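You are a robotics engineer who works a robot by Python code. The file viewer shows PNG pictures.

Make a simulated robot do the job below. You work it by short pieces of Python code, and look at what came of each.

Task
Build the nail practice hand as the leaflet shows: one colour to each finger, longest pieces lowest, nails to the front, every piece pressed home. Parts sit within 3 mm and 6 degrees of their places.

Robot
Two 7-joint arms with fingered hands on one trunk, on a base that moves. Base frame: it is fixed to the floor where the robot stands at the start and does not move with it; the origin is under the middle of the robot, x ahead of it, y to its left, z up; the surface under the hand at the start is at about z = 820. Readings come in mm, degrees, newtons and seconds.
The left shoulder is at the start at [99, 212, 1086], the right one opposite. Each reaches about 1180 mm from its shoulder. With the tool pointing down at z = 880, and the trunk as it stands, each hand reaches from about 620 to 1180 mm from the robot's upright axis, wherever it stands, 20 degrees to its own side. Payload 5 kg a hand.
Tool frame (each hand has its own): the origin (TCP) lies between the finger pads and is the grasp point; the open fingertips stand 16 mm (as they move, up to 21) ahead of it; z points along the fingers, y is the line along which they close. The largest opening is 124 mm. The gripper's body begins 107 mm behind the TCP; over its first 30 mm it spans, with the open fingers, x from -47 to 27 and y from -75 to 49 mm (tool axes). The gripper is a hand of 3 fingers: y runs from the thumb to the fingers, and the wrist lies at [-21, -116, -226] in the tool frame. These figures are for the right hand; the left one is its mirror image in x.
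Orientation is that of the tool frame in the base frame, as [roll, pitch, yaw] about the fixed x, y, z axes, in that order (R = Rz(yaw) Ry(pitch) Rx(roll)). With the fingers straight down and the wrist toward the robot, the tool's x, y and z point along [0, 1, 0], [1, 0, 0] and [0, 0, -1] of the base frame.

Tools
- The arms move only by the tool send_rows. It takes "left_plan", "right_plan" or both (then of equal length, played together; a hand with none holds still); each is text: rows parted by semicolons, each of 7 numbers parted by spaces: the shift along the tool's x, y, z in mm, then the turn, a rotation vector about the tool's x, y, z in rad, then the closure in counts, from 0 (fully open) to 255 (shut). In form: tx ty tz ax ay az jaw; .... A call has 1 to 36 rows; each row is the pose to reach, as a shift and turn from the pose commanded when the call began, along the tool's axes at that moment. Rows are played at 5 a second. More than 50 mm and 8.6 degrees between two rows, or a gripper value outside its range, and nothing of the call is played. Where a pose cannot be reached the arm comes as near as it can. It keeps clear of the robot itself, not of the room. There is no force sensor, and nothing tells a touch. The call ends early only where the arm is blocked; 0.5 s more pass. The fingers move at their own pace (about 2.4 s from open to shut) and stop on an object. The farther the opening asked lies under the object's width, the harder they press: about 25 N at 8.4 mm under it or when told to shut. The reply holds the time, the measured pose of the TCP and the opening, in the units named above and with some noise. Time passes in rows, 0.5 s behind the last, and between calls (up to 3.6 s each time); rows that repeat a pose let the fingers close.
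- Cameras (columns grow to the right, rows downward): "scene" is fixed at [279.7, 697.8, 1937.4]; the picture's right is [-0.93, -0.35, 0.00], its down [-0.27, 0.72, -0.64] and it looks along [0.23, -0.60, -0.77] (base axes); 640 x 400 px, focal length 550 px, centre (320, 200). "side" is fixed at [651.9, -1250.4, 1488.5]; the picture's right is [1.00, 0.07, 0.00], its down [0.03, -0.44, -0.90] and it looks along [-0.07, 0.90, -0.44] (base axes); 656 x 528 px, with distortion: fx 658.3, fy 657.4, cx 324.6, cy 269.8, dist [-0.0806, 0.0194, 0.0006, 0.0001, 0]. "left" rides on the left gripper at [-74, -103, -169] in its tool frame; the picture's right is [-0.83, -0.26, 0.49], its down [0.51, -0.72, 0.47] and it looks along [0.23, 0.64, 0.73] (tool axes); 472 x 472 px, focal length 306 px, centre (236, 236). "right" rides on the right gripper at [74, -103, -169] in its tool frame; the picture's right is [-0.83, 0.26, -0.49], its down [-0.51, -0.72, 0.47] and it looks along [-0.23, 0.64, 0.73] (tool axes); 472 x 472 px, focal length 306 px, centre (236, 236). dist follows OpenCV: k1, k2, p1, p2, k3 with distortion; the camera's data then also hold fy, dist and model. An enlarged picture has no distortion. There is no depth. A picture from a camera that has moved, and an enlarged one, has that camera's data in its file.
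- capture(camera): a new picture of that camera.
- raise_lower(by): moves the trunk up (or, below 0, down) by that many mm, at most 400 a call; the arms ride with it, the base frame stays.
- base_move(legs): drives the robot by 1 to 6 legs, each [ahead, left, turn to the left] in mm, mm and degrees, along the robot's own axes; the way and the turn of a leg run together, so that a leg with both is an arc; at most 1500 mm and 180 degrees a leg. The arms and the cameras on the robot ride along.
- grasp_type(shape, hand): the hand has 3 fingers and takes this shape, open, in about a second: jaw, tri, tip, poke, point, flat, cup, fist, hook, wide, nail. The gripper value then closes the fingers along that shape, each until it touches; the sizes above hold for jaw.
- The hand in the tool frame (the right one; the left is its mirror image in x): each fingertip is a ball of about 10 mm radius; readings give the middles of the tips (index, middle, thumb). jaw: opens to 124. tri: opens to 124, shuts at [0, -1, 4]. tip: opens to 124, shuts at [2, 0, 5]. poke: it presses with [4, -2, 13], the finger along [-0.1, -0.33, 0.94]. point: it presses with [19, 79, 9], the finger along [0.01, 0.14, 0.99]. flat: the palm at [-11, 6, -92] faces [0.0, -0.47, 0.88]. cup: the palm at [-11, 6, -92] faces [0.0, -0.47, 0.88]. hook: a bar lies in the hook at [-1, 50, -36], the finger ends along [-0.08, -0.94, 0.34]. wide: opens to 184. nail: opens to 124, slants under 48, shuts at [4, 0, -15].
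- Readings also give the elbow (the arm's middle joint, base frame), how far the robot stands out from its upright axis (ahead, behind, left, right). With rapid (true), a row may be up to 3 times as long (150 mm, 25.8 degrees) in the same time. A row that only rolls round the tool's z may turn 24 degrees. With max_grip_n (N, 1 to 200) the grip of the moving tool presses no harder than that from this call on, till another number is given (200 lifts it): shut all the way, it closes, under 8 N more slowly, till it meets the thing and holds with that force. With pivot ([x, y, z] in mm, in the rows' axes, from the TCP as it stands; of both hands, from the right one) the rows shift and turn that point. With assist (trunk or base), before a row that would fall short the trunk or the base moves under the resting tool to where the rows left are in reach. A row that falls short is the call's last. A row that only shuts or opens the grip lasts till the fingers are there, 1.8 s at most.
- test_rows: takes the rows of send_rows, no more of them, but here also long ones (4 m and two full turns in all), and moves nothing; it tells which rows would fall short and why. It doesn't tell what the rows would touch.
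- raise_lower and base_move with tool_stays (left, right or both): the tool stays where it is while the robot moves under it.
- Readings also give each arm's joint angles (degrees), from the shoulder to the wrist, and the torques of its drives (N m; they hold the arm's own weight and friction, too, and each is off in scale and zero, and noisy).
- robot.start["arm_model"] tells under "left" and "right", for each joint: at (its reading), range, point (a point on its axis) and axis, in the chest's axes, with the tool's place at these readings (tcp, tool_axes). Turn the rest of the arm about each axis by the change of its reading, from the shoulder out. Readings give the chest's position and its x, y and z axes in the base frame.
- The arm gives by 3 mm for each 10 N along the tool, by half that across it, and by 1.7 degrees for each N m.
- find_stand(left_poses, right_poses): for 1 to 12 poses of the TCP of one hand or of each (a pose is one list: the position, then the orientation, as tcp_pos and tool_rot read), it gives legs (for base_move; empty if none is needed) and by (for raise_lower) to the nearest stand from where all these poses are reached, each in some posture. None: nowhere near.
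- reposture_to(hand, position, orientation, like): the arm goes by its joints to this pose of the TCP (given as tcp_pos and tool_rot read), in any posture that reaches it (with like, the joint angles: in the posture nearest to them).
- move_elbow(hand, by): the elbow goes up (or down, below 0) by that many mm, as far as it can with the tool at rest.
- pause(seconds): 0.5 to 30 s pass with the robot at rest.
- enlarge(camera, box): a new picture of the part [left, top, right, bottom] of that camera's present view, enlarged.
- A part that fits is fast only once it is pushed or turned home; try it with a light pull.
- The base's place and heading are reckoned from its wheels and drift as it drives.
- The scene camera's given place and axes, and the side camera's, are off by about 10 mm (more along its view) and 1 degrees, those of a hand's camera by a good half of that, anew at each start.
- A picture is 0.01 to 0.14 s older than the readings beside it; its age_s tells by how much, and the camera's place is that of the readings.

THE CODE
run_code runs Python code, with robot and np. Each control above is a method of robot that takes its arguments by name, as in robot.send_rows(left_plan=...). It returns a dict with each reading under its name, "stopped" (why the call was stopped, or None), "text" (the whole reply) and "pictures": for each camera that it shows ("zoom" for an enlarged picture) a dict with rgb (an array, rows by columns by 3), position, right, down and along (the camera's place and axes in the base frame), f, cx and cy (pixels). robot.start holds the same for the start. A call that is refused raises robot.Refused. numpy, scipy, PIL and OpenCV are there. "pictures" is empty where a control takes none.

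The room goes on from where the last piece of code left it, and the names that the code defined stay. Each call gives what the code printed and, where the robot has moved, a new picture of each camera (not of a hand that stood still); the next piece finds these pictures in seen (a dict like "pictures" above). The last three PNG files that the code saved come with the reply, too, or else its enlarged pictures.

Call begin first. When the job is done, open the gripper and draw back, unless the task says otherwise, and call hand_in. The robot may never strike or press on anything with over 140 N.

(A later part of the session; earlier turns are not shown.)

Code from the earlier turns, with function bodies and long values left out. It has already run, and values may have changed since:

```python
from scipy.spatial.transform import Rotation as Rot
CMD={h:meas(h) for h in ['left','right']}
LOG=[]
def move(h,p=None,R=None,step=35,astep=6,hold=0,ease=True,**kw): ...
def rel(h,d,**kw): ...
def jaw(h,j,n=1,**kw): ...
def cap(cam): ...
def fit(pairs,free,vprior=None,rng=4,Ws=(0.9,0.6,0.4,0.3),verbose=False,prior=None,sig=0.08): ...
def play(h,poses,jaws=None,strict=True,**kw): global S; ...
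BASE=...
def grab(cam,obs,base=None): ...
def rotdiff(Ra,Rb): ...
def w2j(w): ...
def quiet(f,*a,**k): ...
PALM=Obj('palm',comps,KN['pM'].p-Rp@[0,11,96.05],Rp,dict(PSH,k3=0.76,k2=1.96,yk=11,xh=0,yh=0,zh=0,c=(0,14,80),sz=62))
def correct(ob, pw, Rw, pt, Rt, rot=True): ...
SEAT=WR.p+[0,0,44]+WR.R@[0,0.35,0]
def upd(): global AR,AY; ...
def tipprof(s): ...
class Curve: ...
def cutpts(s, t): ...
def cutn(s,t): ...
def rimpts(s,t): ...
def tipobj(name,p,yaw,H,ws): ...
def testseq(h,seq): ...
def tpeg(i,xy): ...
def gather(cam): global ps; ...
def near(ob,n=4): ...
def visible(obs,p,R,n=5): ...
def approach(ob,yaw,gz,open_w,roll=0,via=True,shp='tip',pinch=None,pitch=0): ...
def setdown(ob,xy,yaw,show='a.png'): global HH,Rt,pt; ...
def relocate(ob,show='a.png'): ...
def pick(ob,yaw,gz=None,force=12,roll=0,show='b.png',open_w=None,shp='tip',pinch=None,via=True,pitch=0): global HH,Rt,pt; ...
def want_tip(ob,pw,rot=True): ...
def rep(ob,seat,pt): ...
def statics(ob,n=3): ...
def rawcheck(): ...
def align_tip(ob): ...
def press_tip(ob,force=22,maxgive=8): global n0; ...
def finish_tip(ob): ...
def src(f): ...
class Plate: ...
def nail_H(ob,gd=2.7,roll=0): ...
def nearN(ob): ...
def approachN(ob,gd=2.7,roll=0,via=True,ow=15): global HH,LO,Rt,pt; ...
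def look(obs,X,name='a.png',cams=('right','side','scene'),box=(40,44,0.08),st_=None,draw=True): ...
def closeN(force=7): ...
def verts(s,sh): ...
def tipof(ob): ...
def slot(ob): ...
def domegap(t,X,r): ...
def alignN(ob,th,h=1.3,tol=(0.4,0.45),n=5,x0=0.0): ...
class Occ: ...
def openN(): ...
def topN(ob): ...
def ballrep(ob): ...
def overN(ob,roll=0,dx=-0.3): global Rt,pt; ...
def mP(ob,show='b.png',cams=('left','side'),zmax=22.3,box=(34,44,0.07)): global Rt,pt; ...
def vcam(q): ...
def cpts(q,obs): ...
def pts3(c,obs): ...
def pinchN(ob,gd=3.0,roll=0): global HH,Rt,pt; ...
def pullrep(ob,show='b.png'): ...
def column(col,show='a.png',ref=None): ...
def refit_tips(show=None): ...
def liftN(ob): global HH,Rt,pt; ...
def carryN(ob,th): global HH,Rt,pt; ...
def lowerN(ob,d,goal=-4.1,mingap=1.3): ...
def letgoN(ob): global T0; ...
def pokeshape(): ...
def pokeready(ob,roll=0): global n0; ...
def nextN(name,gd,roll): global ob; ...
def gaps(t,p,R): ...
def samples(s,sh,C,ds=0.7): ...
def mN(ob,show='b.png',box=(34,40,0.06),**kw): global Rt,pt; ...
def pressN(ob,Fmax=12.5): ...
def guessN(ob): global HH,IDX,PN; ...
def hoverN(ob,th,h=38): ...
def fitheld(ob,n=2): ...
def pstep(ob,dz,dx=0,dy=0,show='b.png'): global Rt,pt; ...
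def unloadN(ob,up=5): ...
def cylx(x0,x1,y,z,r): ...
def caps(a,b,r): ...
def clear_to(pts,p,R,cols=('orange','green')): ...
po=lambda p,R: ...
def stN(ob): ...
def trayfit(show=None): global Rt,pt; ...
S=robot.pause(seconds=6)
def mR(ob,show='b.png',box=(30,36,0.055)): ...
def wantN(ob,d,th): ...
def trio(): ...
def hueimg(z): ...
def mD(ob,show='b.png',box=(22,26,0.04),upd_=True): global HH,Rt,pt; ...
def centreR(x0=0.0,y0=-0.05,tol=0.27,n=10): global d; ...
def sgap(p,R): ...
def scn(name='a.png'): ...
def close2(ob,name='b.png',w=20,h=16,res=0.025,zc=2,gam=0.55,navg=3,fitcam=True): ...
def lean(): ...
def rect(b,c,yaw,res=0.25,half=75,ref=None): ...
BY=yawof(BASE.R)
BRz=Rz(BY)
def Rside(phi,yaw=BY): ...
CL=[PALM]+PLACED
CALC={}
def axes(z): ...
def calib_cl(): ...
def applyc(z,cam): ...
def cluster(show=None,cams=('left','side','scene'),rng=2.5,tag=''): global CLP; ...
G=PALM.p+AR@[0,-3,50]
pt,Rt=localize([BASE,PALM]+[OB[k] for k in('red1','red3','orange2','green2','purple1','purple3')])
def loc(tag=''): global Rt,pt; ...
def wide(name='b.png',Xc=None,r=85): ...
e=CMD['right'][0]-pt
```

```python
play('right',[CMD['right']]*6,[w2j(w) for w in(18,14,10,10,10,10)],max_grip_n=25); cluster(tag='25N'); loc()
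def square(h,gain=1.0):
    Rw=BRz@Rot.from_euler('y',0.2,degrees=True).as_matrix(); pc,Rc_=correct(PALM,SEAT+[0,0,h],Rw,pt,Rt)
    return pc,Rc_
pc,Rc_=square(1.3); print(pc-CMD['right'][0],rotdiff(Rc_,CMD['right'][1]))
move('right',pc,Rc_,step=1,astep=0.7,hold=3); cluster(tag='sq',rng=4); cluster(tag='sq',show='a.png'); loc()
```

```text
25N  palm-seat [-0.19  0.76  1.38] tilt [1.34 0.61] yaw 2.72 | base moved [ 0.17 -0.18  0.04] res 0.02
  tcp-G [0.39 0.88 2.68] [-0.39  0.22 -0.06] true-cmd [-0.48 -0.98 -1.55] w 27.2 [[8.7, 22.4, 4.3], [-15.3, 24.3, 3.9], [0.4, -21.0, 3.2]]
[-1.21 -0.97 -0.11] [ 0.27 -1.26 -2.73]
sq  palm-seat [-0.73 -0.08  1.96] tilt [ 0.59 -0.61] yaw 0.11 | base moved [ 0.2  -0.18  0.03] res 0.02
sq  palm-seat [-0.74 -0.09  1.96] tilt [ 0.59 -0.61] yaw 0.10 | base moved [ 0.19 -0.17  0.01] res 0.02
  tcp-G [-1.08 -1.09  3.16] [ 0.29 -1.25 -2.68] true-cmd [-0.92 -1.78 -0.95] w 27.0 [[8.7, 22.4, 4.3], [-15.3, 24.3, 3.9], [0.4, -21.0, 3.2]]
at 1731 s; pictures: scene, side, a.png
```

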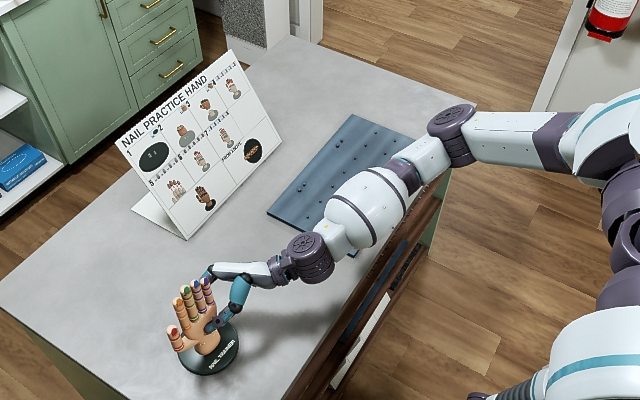

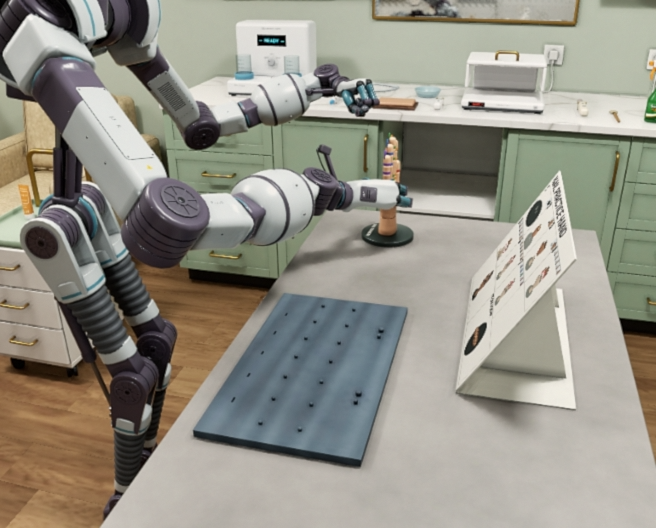

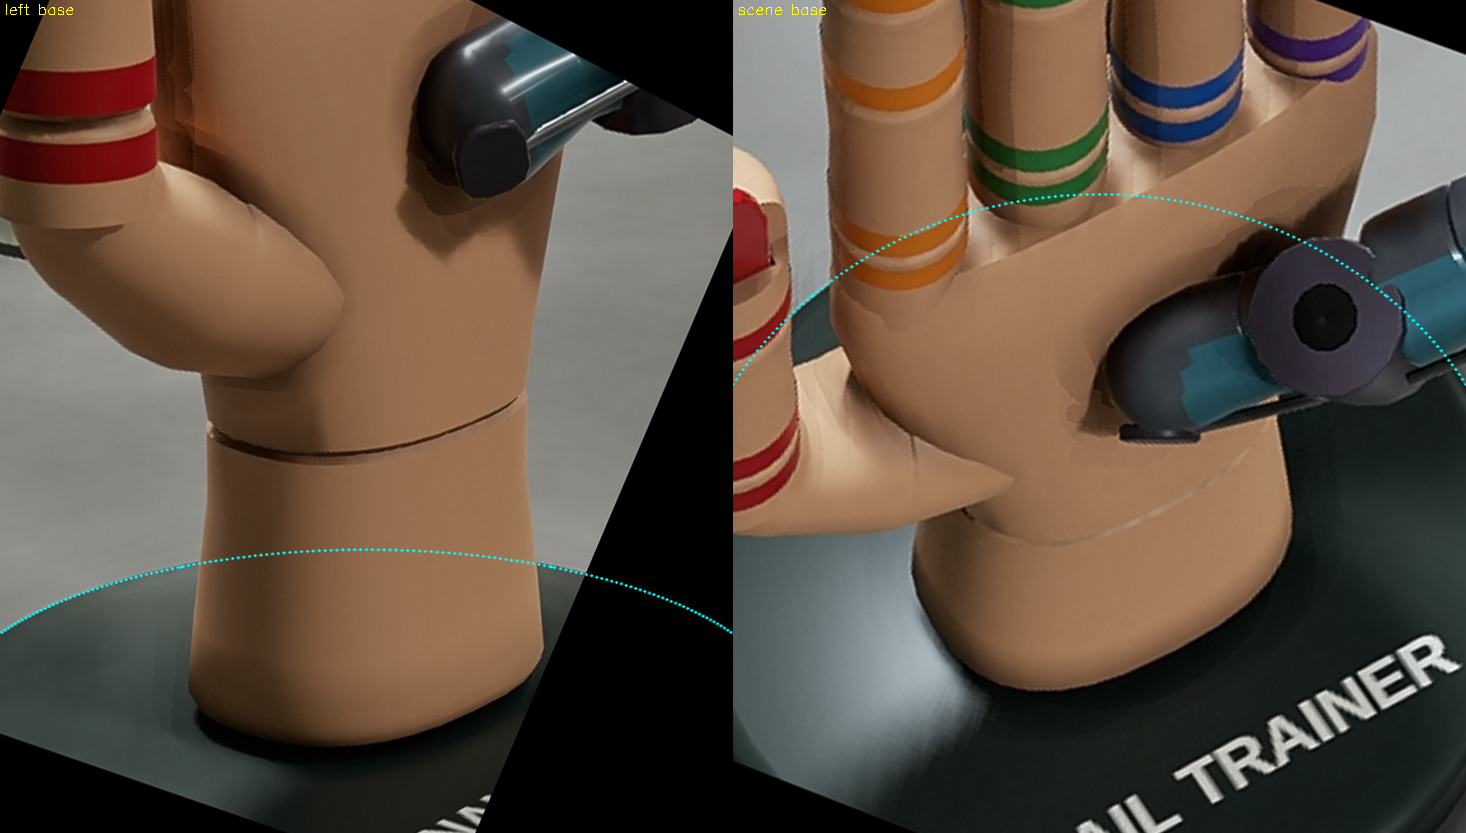

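```python
def stp(v,tag='',show=None):
    rel('right',BRz@np.array(v,float),step=1.3,ease=False,hold=3); cluster(tag=tag,show=show); loc(); print('      torques',S['right_joint torques'])
stp([0.2,0.4,-2.6],'down')
for i in range(3): stp([0,0,-1.8],'press',show='a.png' if i==2 else None)
```

```text
down  palm-seat [-0.49  0.32  0.01] tilt [ 0.88 -0.37] yaw -0.51 | base moved [ 0.16 -0.17  0.03] res 0.02
  tcp-G [-0.47 -0.57  0.97] [ 0.27 -1.36 -2.59] true-cmd [-0.54 -1.63 -0.54] w 27.1 [[8.7, 22.4, 4.3], [-15.3, 24.3, 3.9], [0.7, -21.6, 3.1]]
      torques [38.94, 1.88, 21.11, 10.39, -0.91, 1.42, 0.33]
press  palm-seat [-0.88  0.3  -0.36] tilt [ 0.49 -0.06] yaw -0.62 | base moved [ 0.12 -0.16  0.06] res 0.02
  tcp-G [-1.07 -0.37  0.07] [ 0.32 -1.51 -2.58] true-cmd [-1.14 -1.46  0.36] w 27.1 [[8.7, 22.4, 4.3], [-15.3, 24.3, 3.9], [0.8, -22.1, 2.6]]
      torques [34.42, 4.35, 17.4, 8.05, -0.37, 0.64, 0.01]
press  palm-seat [-0.85  0.33 -0.29] tilt [ 0.5  -0.11] yaw -0.70 | base moved [ 0.15 -0.17  0.05] res 0.02
  tcp-G [-1.04 -0.59 -0.12] [ 0.37 -1.64 -2.54] true-cmd [-1.11 -1.68  1.97] w 27.1 [[8.7, 22.4, 4.3], [-15.3, 24.3, 3.9], [0.8, -22.1, 2.6]]
      torques [32.67, 5.6, 15.43, 6.74, -0.08, 0.14, -0.09]
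press  palm-seat [-0.85  0.22 -0.4 ] tilt [ 0.4  -0.05] yaw -0.70 | base moved [ 0.   -0.16 -0.45] res 0.07
  tcp-G [-1.13 -0.5  -0.3 ] [ 0.42 -1.63 -2.54] true-cmd [-1.2  -1.59  3.59] w 27.1 [[8.7, 22.4, 4.3], [-15.3, 24.3, 3.9], [0.8, -22.1, 2.6]]
      torques [31.54, 6.3, 14.34, 5.74, -0.01, -0.03, -0.19]
at 1735 s; pictures: scene, right, side, a.png
```

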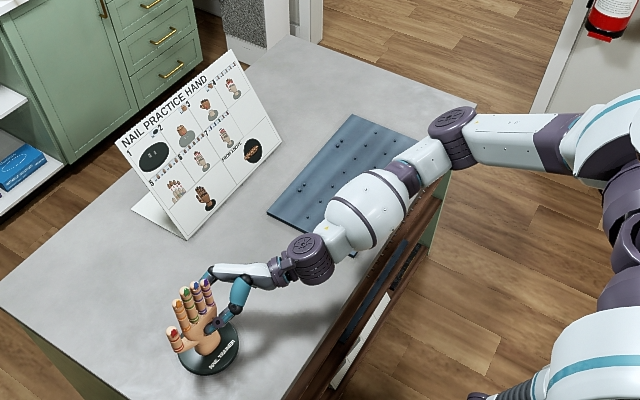

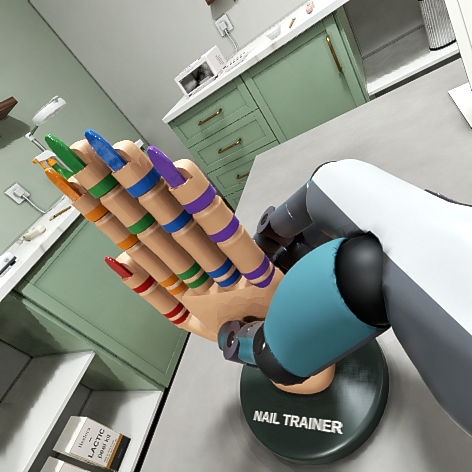

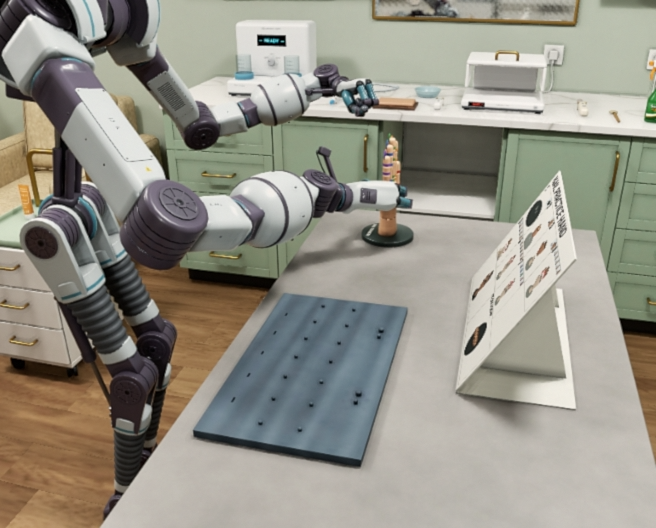

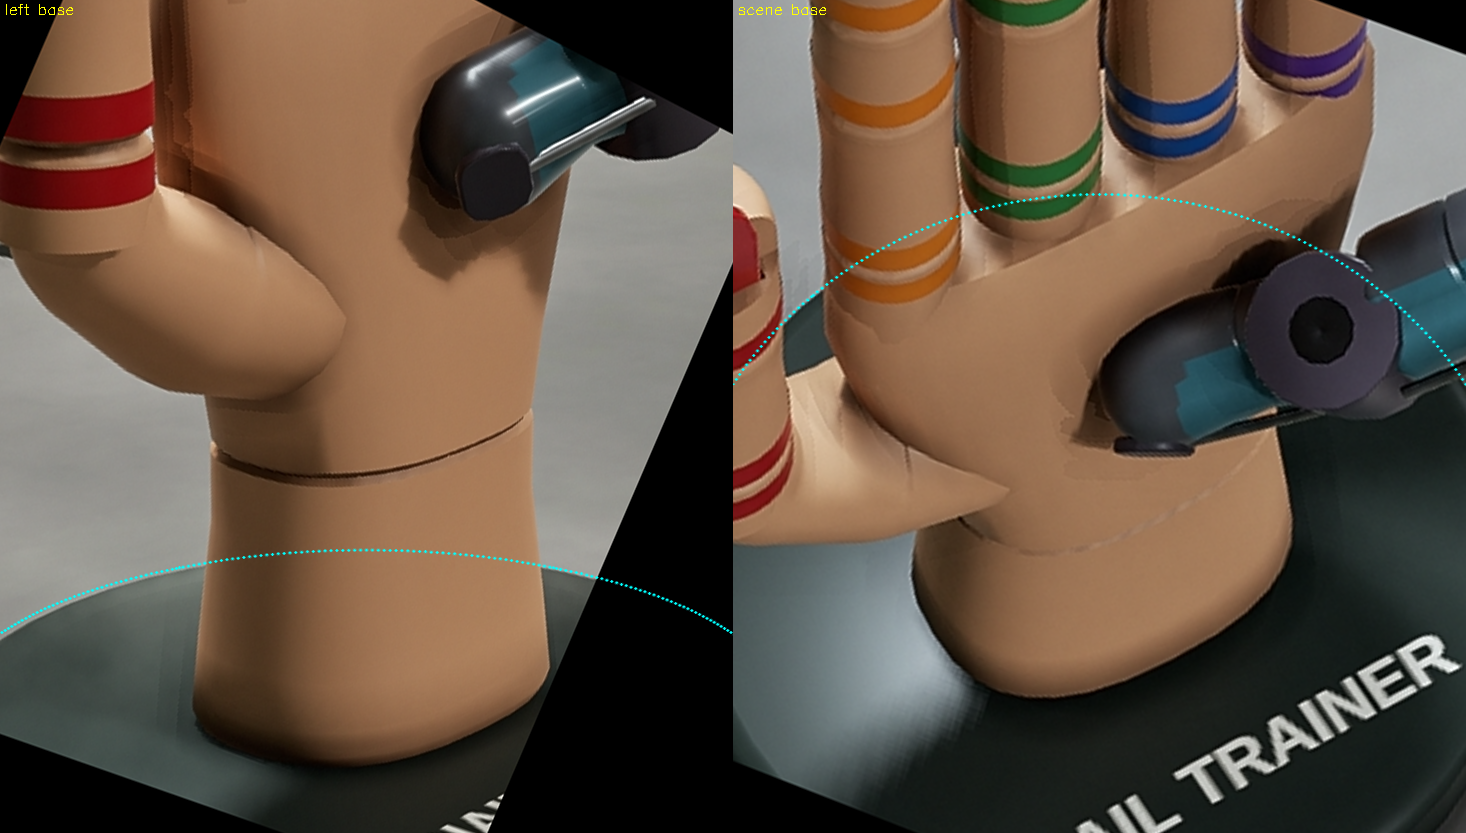

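```python
for i in range(3): stp([0,0,-1.7],'press',show='a.png' if i==2 else None)
```

```text
press  palm-seat [-0.86  0.24 -0.39] tilt [ 0.39 -0.05] yaw -0.72 | base moved [ 0.12 -0.18  0.1 ] res 0.07
  tcp-G [-1.18 -0.6  -0.64] [ 0.5  -1.75 -2.51] true-cmd [-1.25 -1.69  4.95] w 27.1 [[8.7, 22.4, 4.3], [-15.3, 24.3, 3.9], [2.4, -20.8, 2.5]]
      torques [28.41, 7.09, 11.59, 4.81, 0.29, -0.37, -0.39]
press  palm-seat [-0.95  0.23 -0.36] tilt [ 0.41 -0.01] yaw -0.78 | base moved [ 0.02 -0.18 -0.52] res 0.08
  tcp-G [-1.27 -0.51 -0.77] [ 0.51 -1.82 -2.57] true-cmd [-1.33 -1.61  6.52] w 27.4 [[8.7, 22.4, 4.3], [-15.3, 24.3, 3.9], [2.4, -20.8, 2.5]]
      torques [26.99, 6.14, 9.96, 4.41, 0.48, -0.25, -0.52]
press  palm-seat [-0.64 -0.16 -0.51] tilt [0.32 0.12] yaw -0.85 | base moved [ 0.2  -0.22  0.06] res 0.10
  tcp-G [-1.13 -0.56 -1.32] [ 0.56 -1.78 -2.56] true-cmd [-1.19 -1.65  7.67] w 27.4 [[8.7, 22.4, 4.3], [-15.3, 24.3, 3.9], [2.4, -20.8, 2.5]]
      torques [24.17, 7.52, 7.52, 3.01, 0.76, -0.58, -0.71]
at 1739 s; pictures: scene, side, a.png
```

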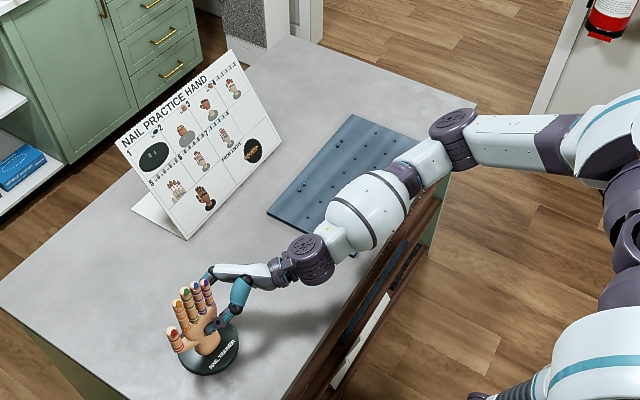

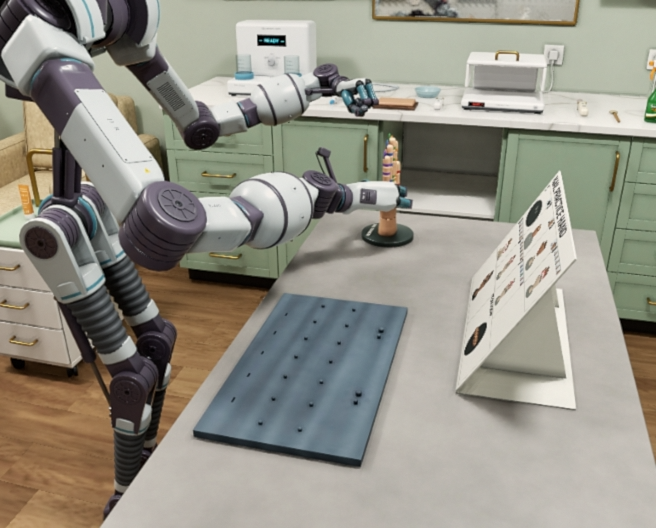

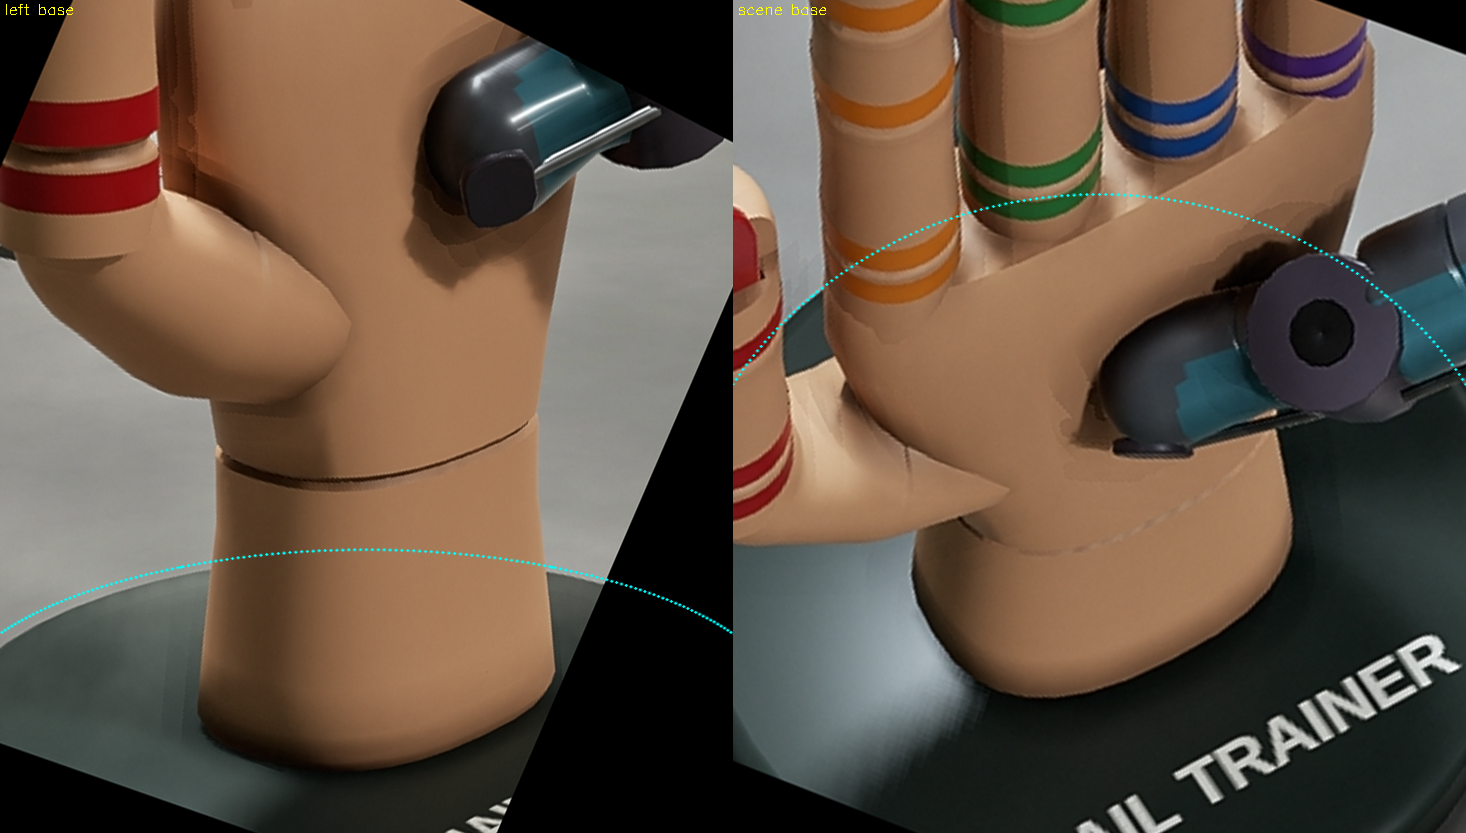

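```python
stp([0,0,4.0],'unload'); stp([0,0,3.9],'neutral'); stp([0,0,1.6],'pull'); stp([0,0,1.4],'pull',show='a.png')
```

```text
unload  palm-seat [-0.44  0.09 -0.42] tilt [0.39 0.02] yaw -0.78 | base moved [ 0.18 -0.21  0.07] res 0.06
  tcp-G [-0.74 -0.31 -0.45] [ 0.5  -1.53 -2.58] true-cmd [-0.82 -1.38  4.54] w 27.4 [[8.7, 22.4, 4.3], [-15.3, 24.3, 3.9], [1.5, -21.5, 3.6]]
      torques [32.77, 5.37, 14.09, 4.73, -0.04, -0.24, -0.29]
neutral  palm-seat [-0.6   0.14 -0.27] tilt [ 0.49 -0.17] yaw -0.63 | base moved [ 0.21 -0.22  0.06] res 0.04
  tcp-G [-0.88 -0.53  0.36] [ 0.35 -1.44 -2.64] true-cmd [-0.94 -1.6   1.45] w 26.9 [[8.7, 22.4, 4.3], [-15.3, 24.3, 3.9], [1.8, -21.5, 3.1]]
      torques [35.47, 5.12, 18.03, 6.98, -0.48, 0.32, -0.04]
pull  palm-seat [-0.53  0.13 -0.27] tilt [ 0.6  -0.11] yaw -0.55 | base moved [ 0.28 -0.28  0.06] res 0.04
  tcp-G [-0.75 -0.35  0.65] [ 0.34 -1.3  -2.66] true-cmd [-0.83 -1.43  0.14] w 26.9 [[8.7, 22.4, 4.3], [-15.3, 24.3, 3.9], [0.0, -21.1, 2.9]]
      torques [38.02, 3.56, 19.71, 8.58, -0.76, 0.7, 0.12]
pull  palm-seat [-0.08  0.04 -0.13] tilt [0.53 0.01] yaw 0.16 | base moved [ 0.24 -0.24  0.04] res 0.07
  tcp-G [-0.47 -0.06  1.08] [ 0.36 -1.17 -2.6 ] true-cmd [-0.56 -1.12 -0.83] w 27.0 [[8.7, 22.4, 4.3], [-15.3, 24.3, 3.9], [0.0, -21.1, 2.9]]
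      torques [40.5, 2.78, 21.68, 9.39, -1.04, 1.11, 0.21]
at 1744 s; pictures: scene, side, a.png
```

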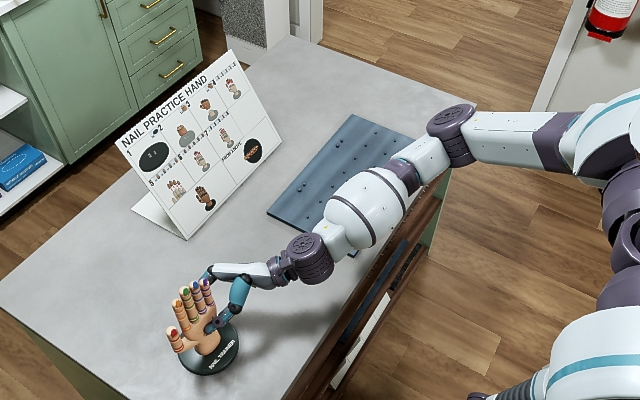

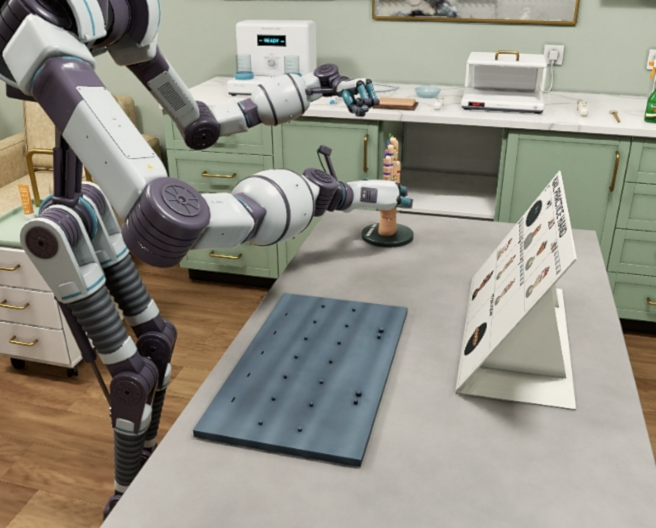

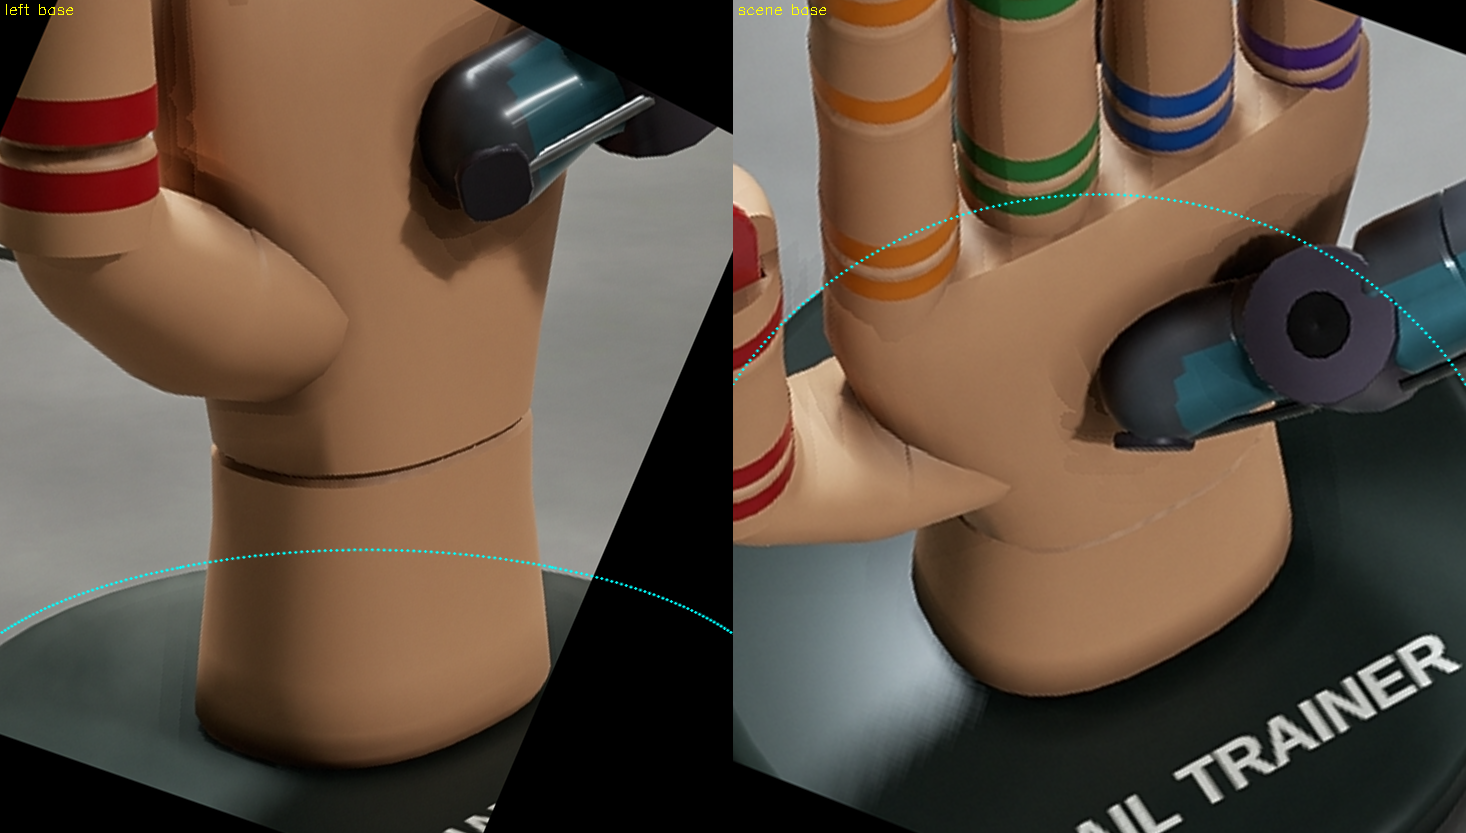

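```python
stp([0,0,1.7],'pull',show='a.png')
```

```text
pull  palm-seat [ 0.04 -0.56  1.98] tilt [ 0.48 -0.17] yaw 0.23 | base moved [ 0.23 -0.22  0.03] res 0.10
  tcp-G [-0.44 -0.52  3.1 ] [ 0.36 -1.07 -2.53] true-cmd [-0.51 -1.58 -0.51] w 27.0 [[8.6, 21.8, 4.1], [-16.2, 23.7, 4.0], [0.0, -21.1, 2.9]]
      torques [39.18, 2.24, 21.58, 9.3, -1.06, 1.07, 0.21]
at 1745 s; pictures: scene, side, a.png
```

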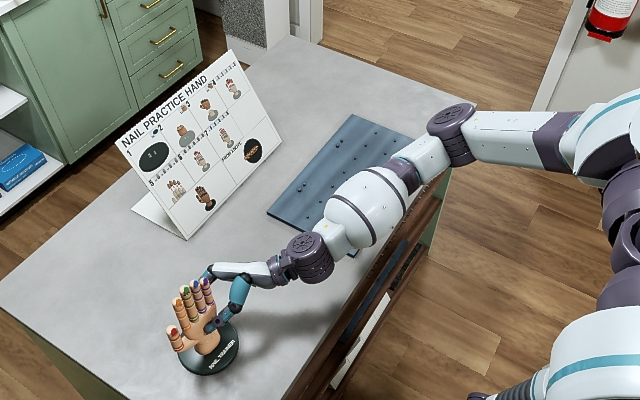

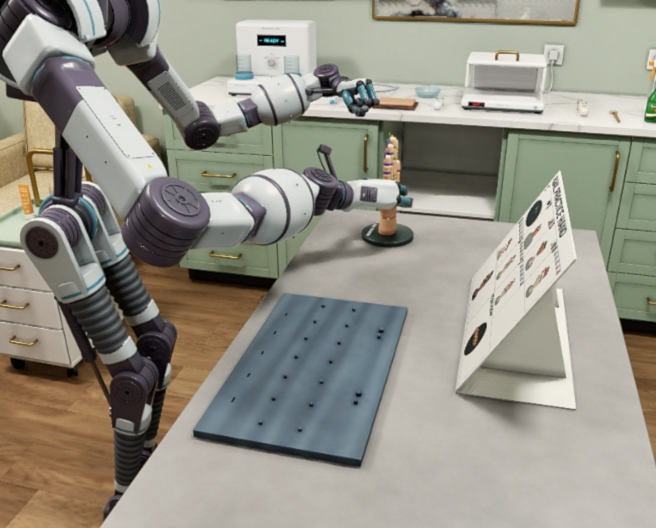

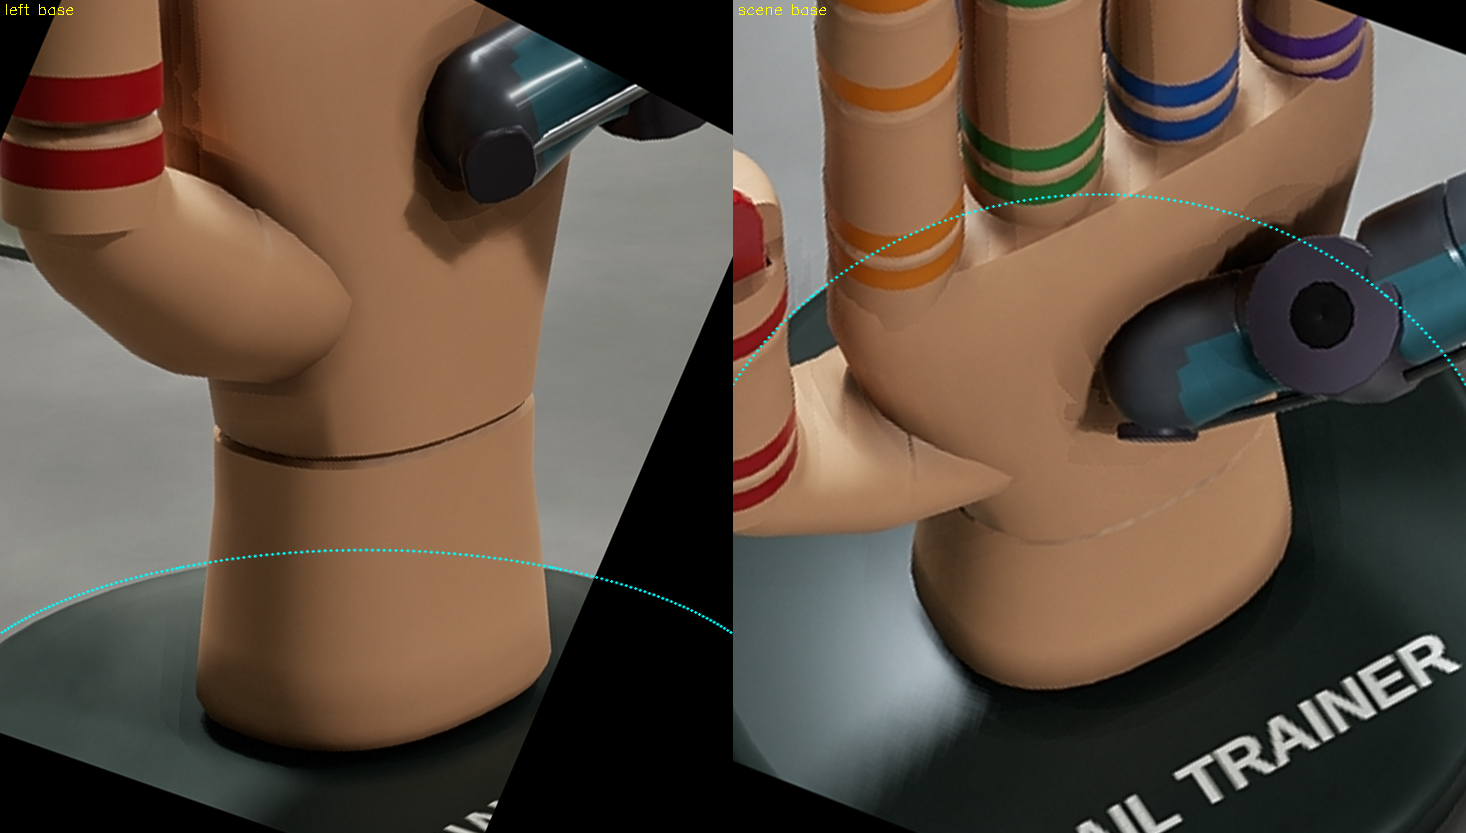

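```python
def recal_left():
    # the left camera drifts as the trunk gives: tie it to the base again (sideways and up only)
    q=grab('left',[BASE]); z=q[0][0]; applyc(z,'left'); p0=z['position'].copy()
    fit(q,{},{z['view']:(1.5,0.0001)},rng=3); dp=z['position']-p0; dp-=z['along']*(dp@z['along']); CALC['left']=(CALC['left'][0]+dp,CALC['left'][1]); return dp
stp([0,0.3,-3.6],'down'); stp([0,0,-3.6],'press'); stp([0,0,-3.0],'press')
robot.pause(seconds=1.5)
stp([0,0,3.5],'unload'); stp([0,0,3.0],'neutral')
play('right',[CMD['right']]*9,[w2j(w) for w in(16,22,26,30,34,38,44,50,50)],max_grip_n=25); print(S['right_grip_width'])
print(recal_left()); cluster(tag='free'); cluster(tag='free',show='a.png'); loc()
```

```text
down  palm-seat [-0.35 -0.24 -0.44] tilt [0.44 0.18] yaw 0.08 | base moved [ 0.18 -0.18  0.02] res 0.11
  tcp-G [-0.65  0.08  0.39] [ 0.37 -1.14 -2.62] true-cmd [-0.75 -1.29  0.38] w 27.0 [[9.1, 22.4, 4.7], [-15.7, 23.4, 4.6], [0.0, -21.1, 2.9]]
      torques [36.05, 4.28, 18.26, 7.71, -0.7, 0.45, -0.04]
press  palm-seat [-0.31  0.09 -0.43] tilt [0.24 0.01] yaw 0.15 | base moved [ 0.18 -0.2   0.04] res 0.07
  tcp-G [-1.04 -0.27 -0.2 ] [ 0.51 -1.47 -2.59] true-cmd [-1.12 -1.66  3.39] w 27.2 [[9.1, 22.4, 4.7], [-15.7, 23.4, 4.6], [1.4, -21.2, 2.7]]
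      torques [29.96, 6.07, 12.77, 5.47, 0.07, -0.1, -0.44]
press  palm-seat [-0.54  0.25 -0.34] tilt [ 0.31 -0.06] yaw 0.14 | base moved [ 0.13 -0.19  0.09] res 0.09
  tcp-G [-1.23 -0.48 -0.33] [ 0.56 -1.66 -2.6 ] true-cmd [-1.3  -1.88  6.26] w 27.2 [[9.1, 22.4, 4.7], [-15.7, 23.4, 4.6], [1.4, -21.2, 2.7]]
      torques [27.49, 6.63, 10.25, 4.21, 0.38, -0.34, -0.6]
unload  palm-seat [-0.75 -1.88 -0.79] tilt [0.66 0.72] yaw -0.80 | base moved [ 0.2  -0.23  0.06] res 0.43
  tcp-G [-0.68 -0.39 -0.55] [ 0.65 -1.38 -2.6 ] true-cmd [-0.76 -1.76  2.54] w 27.2 [[9.1, 22.4, 4.7], [-15.7, 23.4, 4.6], [1.4, -21.2, 2.7]]
      torques [33.83, 4.78, 15.51, 6.5, -0.18, 0.15, -0.19]
neutral  palm-seat [-0.36 -0.65 -0.57] tilt [0.34 0.29] yaw -0.10 | base moved [ 0.17 -0.2   0.06] res 0.15
  tcp-G [-0.73 -0.12  0.24] [ 0.32 -1.15 -2.64] true-cmd [-0.81 -1.49  0.33] w 26.9 [[7.4, 21.7, 3.8], [-15.7, 23.4, 4.6], [0.4, -20.5, 3.1]]
      torques [37.56, 2.71, 20.04, 9.06, -0.81, 0.93, 0.16]
49.1
[0.51 0.68 0.37]
free  palm-seat [-0.75  0.11 -0.4 ] tilt [0.38 0.01] yaw -0.01 | base moved [-0.02 -0.11 -0.28] res 0.09
free  palm-seat [-0.84  0.04 -0.43] tilt [0.43 0.04] yaw -0.06 | base moved [-0.02 -0.1  -0.22] res 0.08
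  tcp-G [-1.16 -0.36  0.49] [ 0.33 -1.24 -2.71] true-cmd [-1.24 -1.75  0.58] w 49.1 [[7.7, 34.4, 4.0], [-15.7, 34.9, 5.6], [-1.1, -36.3, 2.2]]
at 1755 s; pictures: scene, right, side, a.png
```

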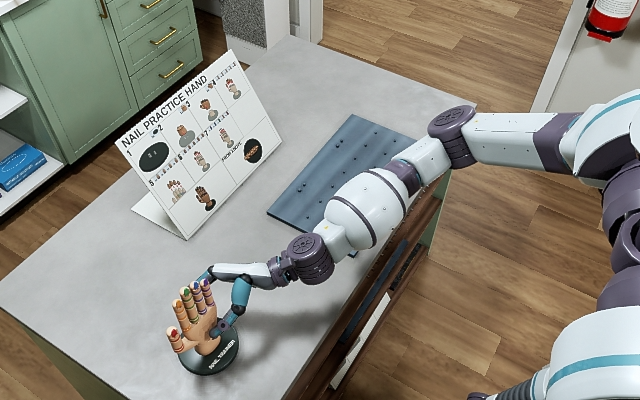

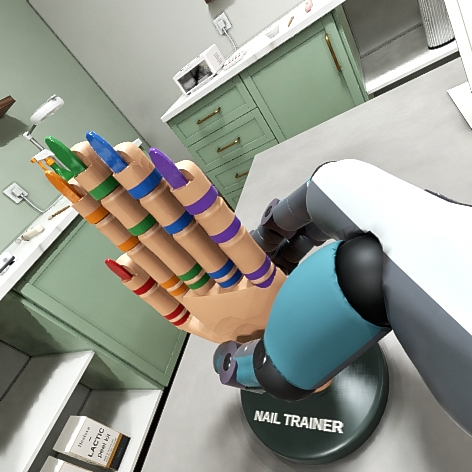

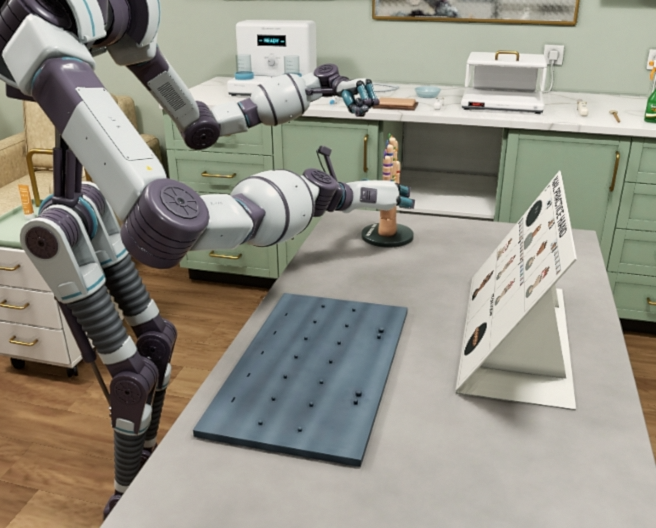

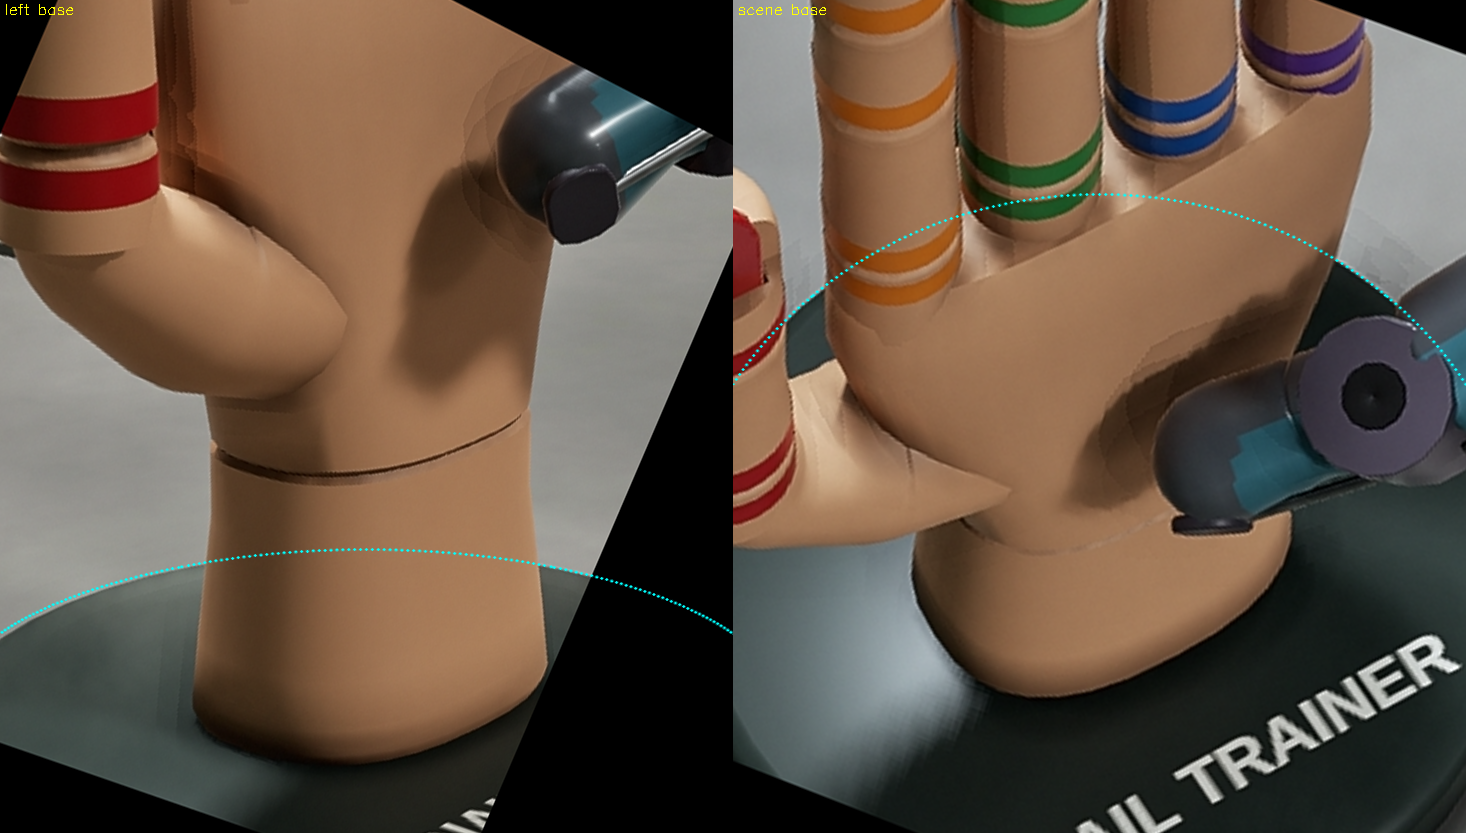

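```python
def recal():
    quiet(cluster,cams=('side','scene'))
    b=cap('left'); ps=grab('left',CL+[BASE],b); fit(ps,{},{b['view']:(2.5,0.2)},rng=3); z=ps[0][0]
    z0=grab('left',[ps[0][1]],cap('left'))[0][0]; CALC['left']=(z['position']-z0['position'],axes(z)@axes(z0).T)
cluster(cams=('side','scene'),tag='fixed cams'); cluster(cams=('side','scene'),tag='fixed cams'); recal(); cluster(tag='free')
upd(); jaw('right',w2j(64),3)
RG=Rside(25,BY); G=BASE.p+BRz@[-0.3,-3.5,32.5]
loc(); e=CMD['right'][0]-pt; D=RG@Rt.T; Rc=D@CMD['right'][1]
print(testseq('right',[(G+e,Rc),(G+e-[0,0,10],Rc)])[:200])
move('right',G+e+[0,0,12],Rc,step=8,astep=1,hold=3); loc(); wide('b.png',BASE.p+[0,0,45],70)
```

```text
fixed cams  palm-seat [-0.63  0.3  -0.33] tilt [ 0.3  -0.04] yaw 0.06 | base moved [ 0.13 -0.19  0.1 ] res 0.05
fixed cams  palm-seat [-0.63  0.33 -0.33] tilt [ 0.31 -0.06] yaw 0.07 | base moved [ 0.14 -0.2   0.1 ] res 0.06
free  palm-seat [-0.65  0.33 -0.34] tilt [ 0.32 -0.06] yaw 0.07 | base moved [ 0.08  0.12 -0.08] res 0.02
  tcp-G [-1.51  1.27 62.39] [ 0.32 -1.32 -0.14] true-cmd [-1.32 -1.73  0.65] w 61.7 [[8.4, 41.1, 5.0], [-16.0, 42.3, 4.8], [0.3, -42.2, 2.4]]
every row is in reach
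right fingertips at the last pose, as now bent (base frame): [[735.0, 269.0, 863.0], [733.0, 259.0, 841.0], [653.0, 285.0, 857.0]]
  tcp-G [ 0.81 -0.13 12.11] [-0.21  0.1  -0.08] true-cmd [-0.5  -1.86  0.76] w 61.7 [[8.4, 41.1, 5.0], [-16.0, 42.3, 4.8], [0.3, -42.2, 2.4]]
at 1759 s; pictures: scene, right, side, b.png
```

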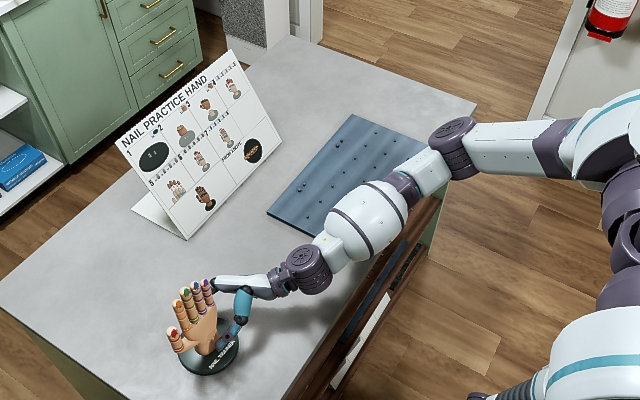

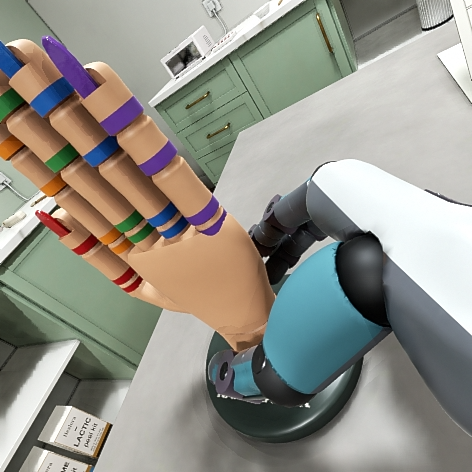

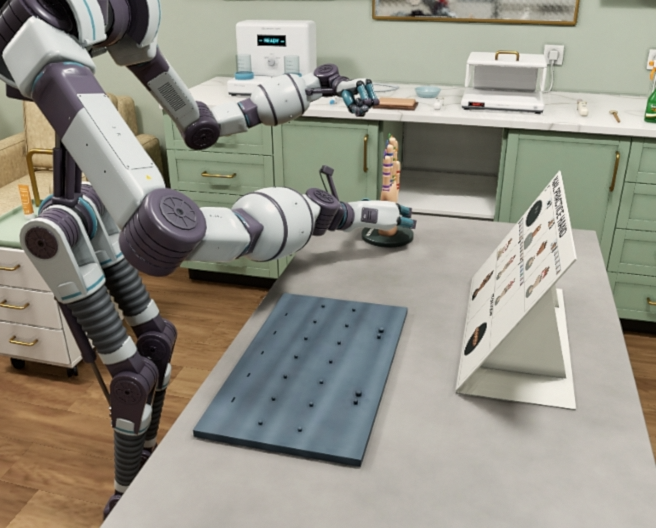

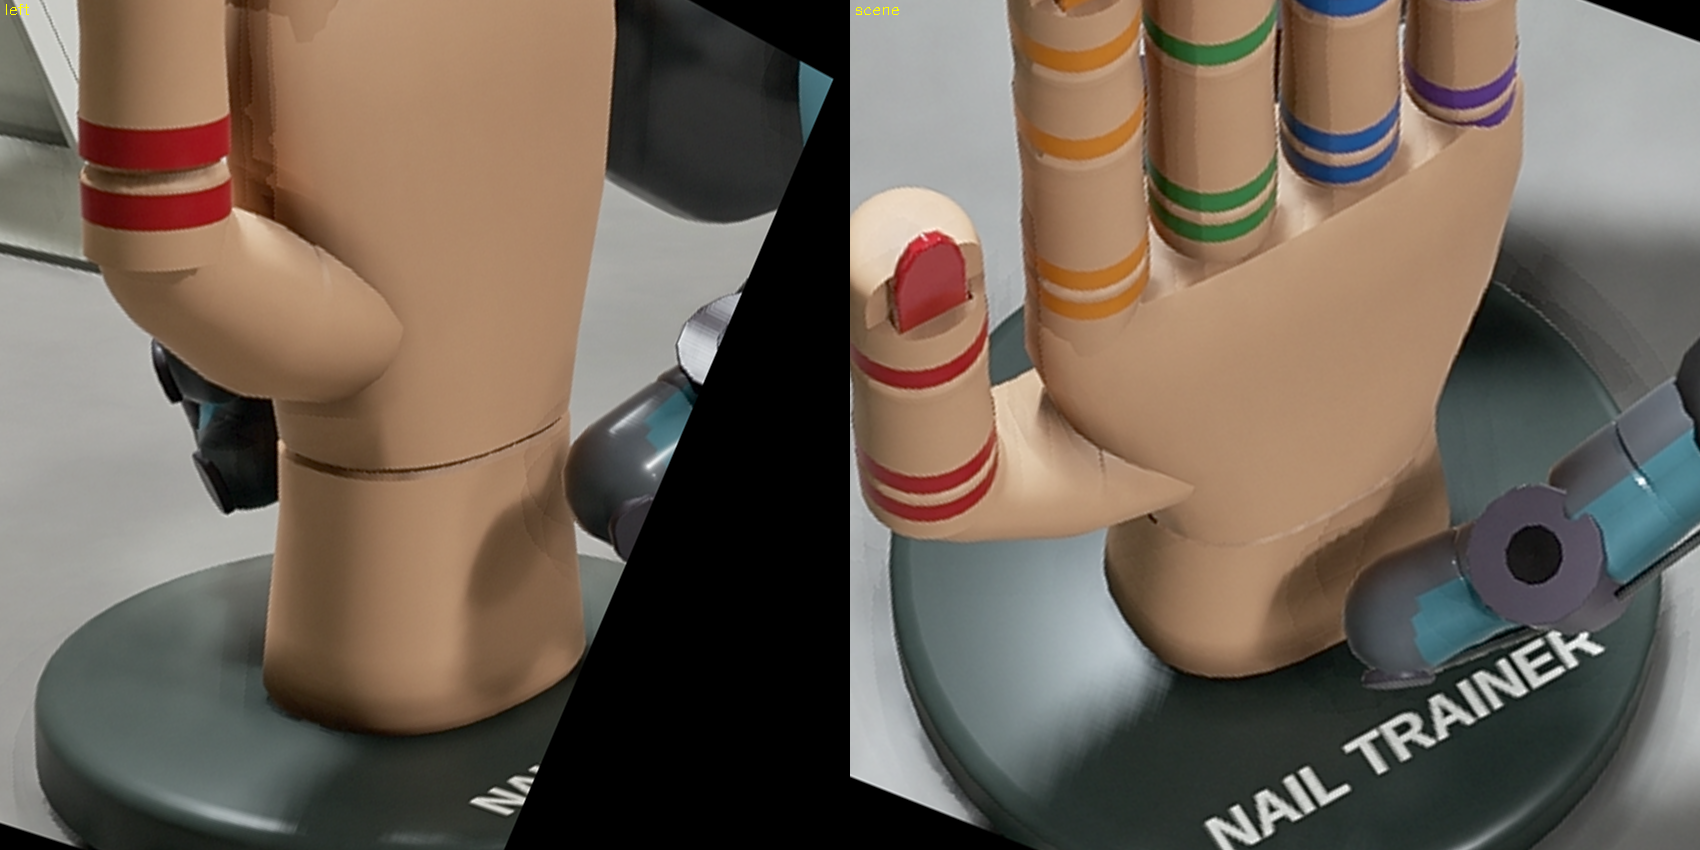

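```python
e=CMD['right'][0]-pt
move('right',G+e,step=4,hold=3); loc()
play('right',[CMD['right']]*4,[w2j(w) for w in(56,50,46,46)]); print(S['right_grip_width'])
play('right',[CMD['right']]*8,[w2j(w) for w in(42.5,39,35.5,32,28,28,28,28)],max_grip_n=8); cluster(tag='8N',cams=('side','scene')); loc()
play('right',[CMD['right']]*5,[w2j(w) for w in(22,16,16,16,16)],max_grip_n=25); cluster(tag='25N',cams=('side','scene'),show='a.png'); loc(); print(S['right_joint torques'])
```

```text
tcp-G [-0.39 -0.12 -0.41] [-0.2   0.14 -0.07] true-cmd [-0.89 -1.98  0.35] w 61.7 [[8.4, 41.1, 5.0], [-16.0, 42.3, 4.8], [0.3, -42.2, 2.4]]
47.6
8N  palm-seat [-0.64  0.23 -0.32] tilt [ 0.39 -0.04] yaw 0.24 | base moved [ 0.   -0.2   0.52] res 0.04
  tcp-G [-0.86  0.1  -0.4 ] [-0.25  0.11 -0.03] true-cmd [-1.36 -1.76  0.36] w 36.6 [[8.2, 27.0, 5.6], [-16.4, 29.4, 4.3], [0.7, -27.4, 3.2]]
25N  palm-seat [-0.61  0.19 -0.26] tilt [ 0.54 -0.02] yaw 0.12 | base moved [ 0.04 -0.24  0.4 ] res 0.04
  tcp-G [-0.95  0.36 -0.16] [-0.23  0.06  0.02] true-cmd [-1.45 -1.5   0.6 ] w 34.9 [[8.4, 26.0, 5.1], [-16.4, 28.1, 3.9], [-0.4, -26.8, 3.3]]
[36.48, 4.47, 19.0, 8.04, -0.59, 0.32, 0.07]
at 1766 s; pictures: scene, right, side, a.png
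```

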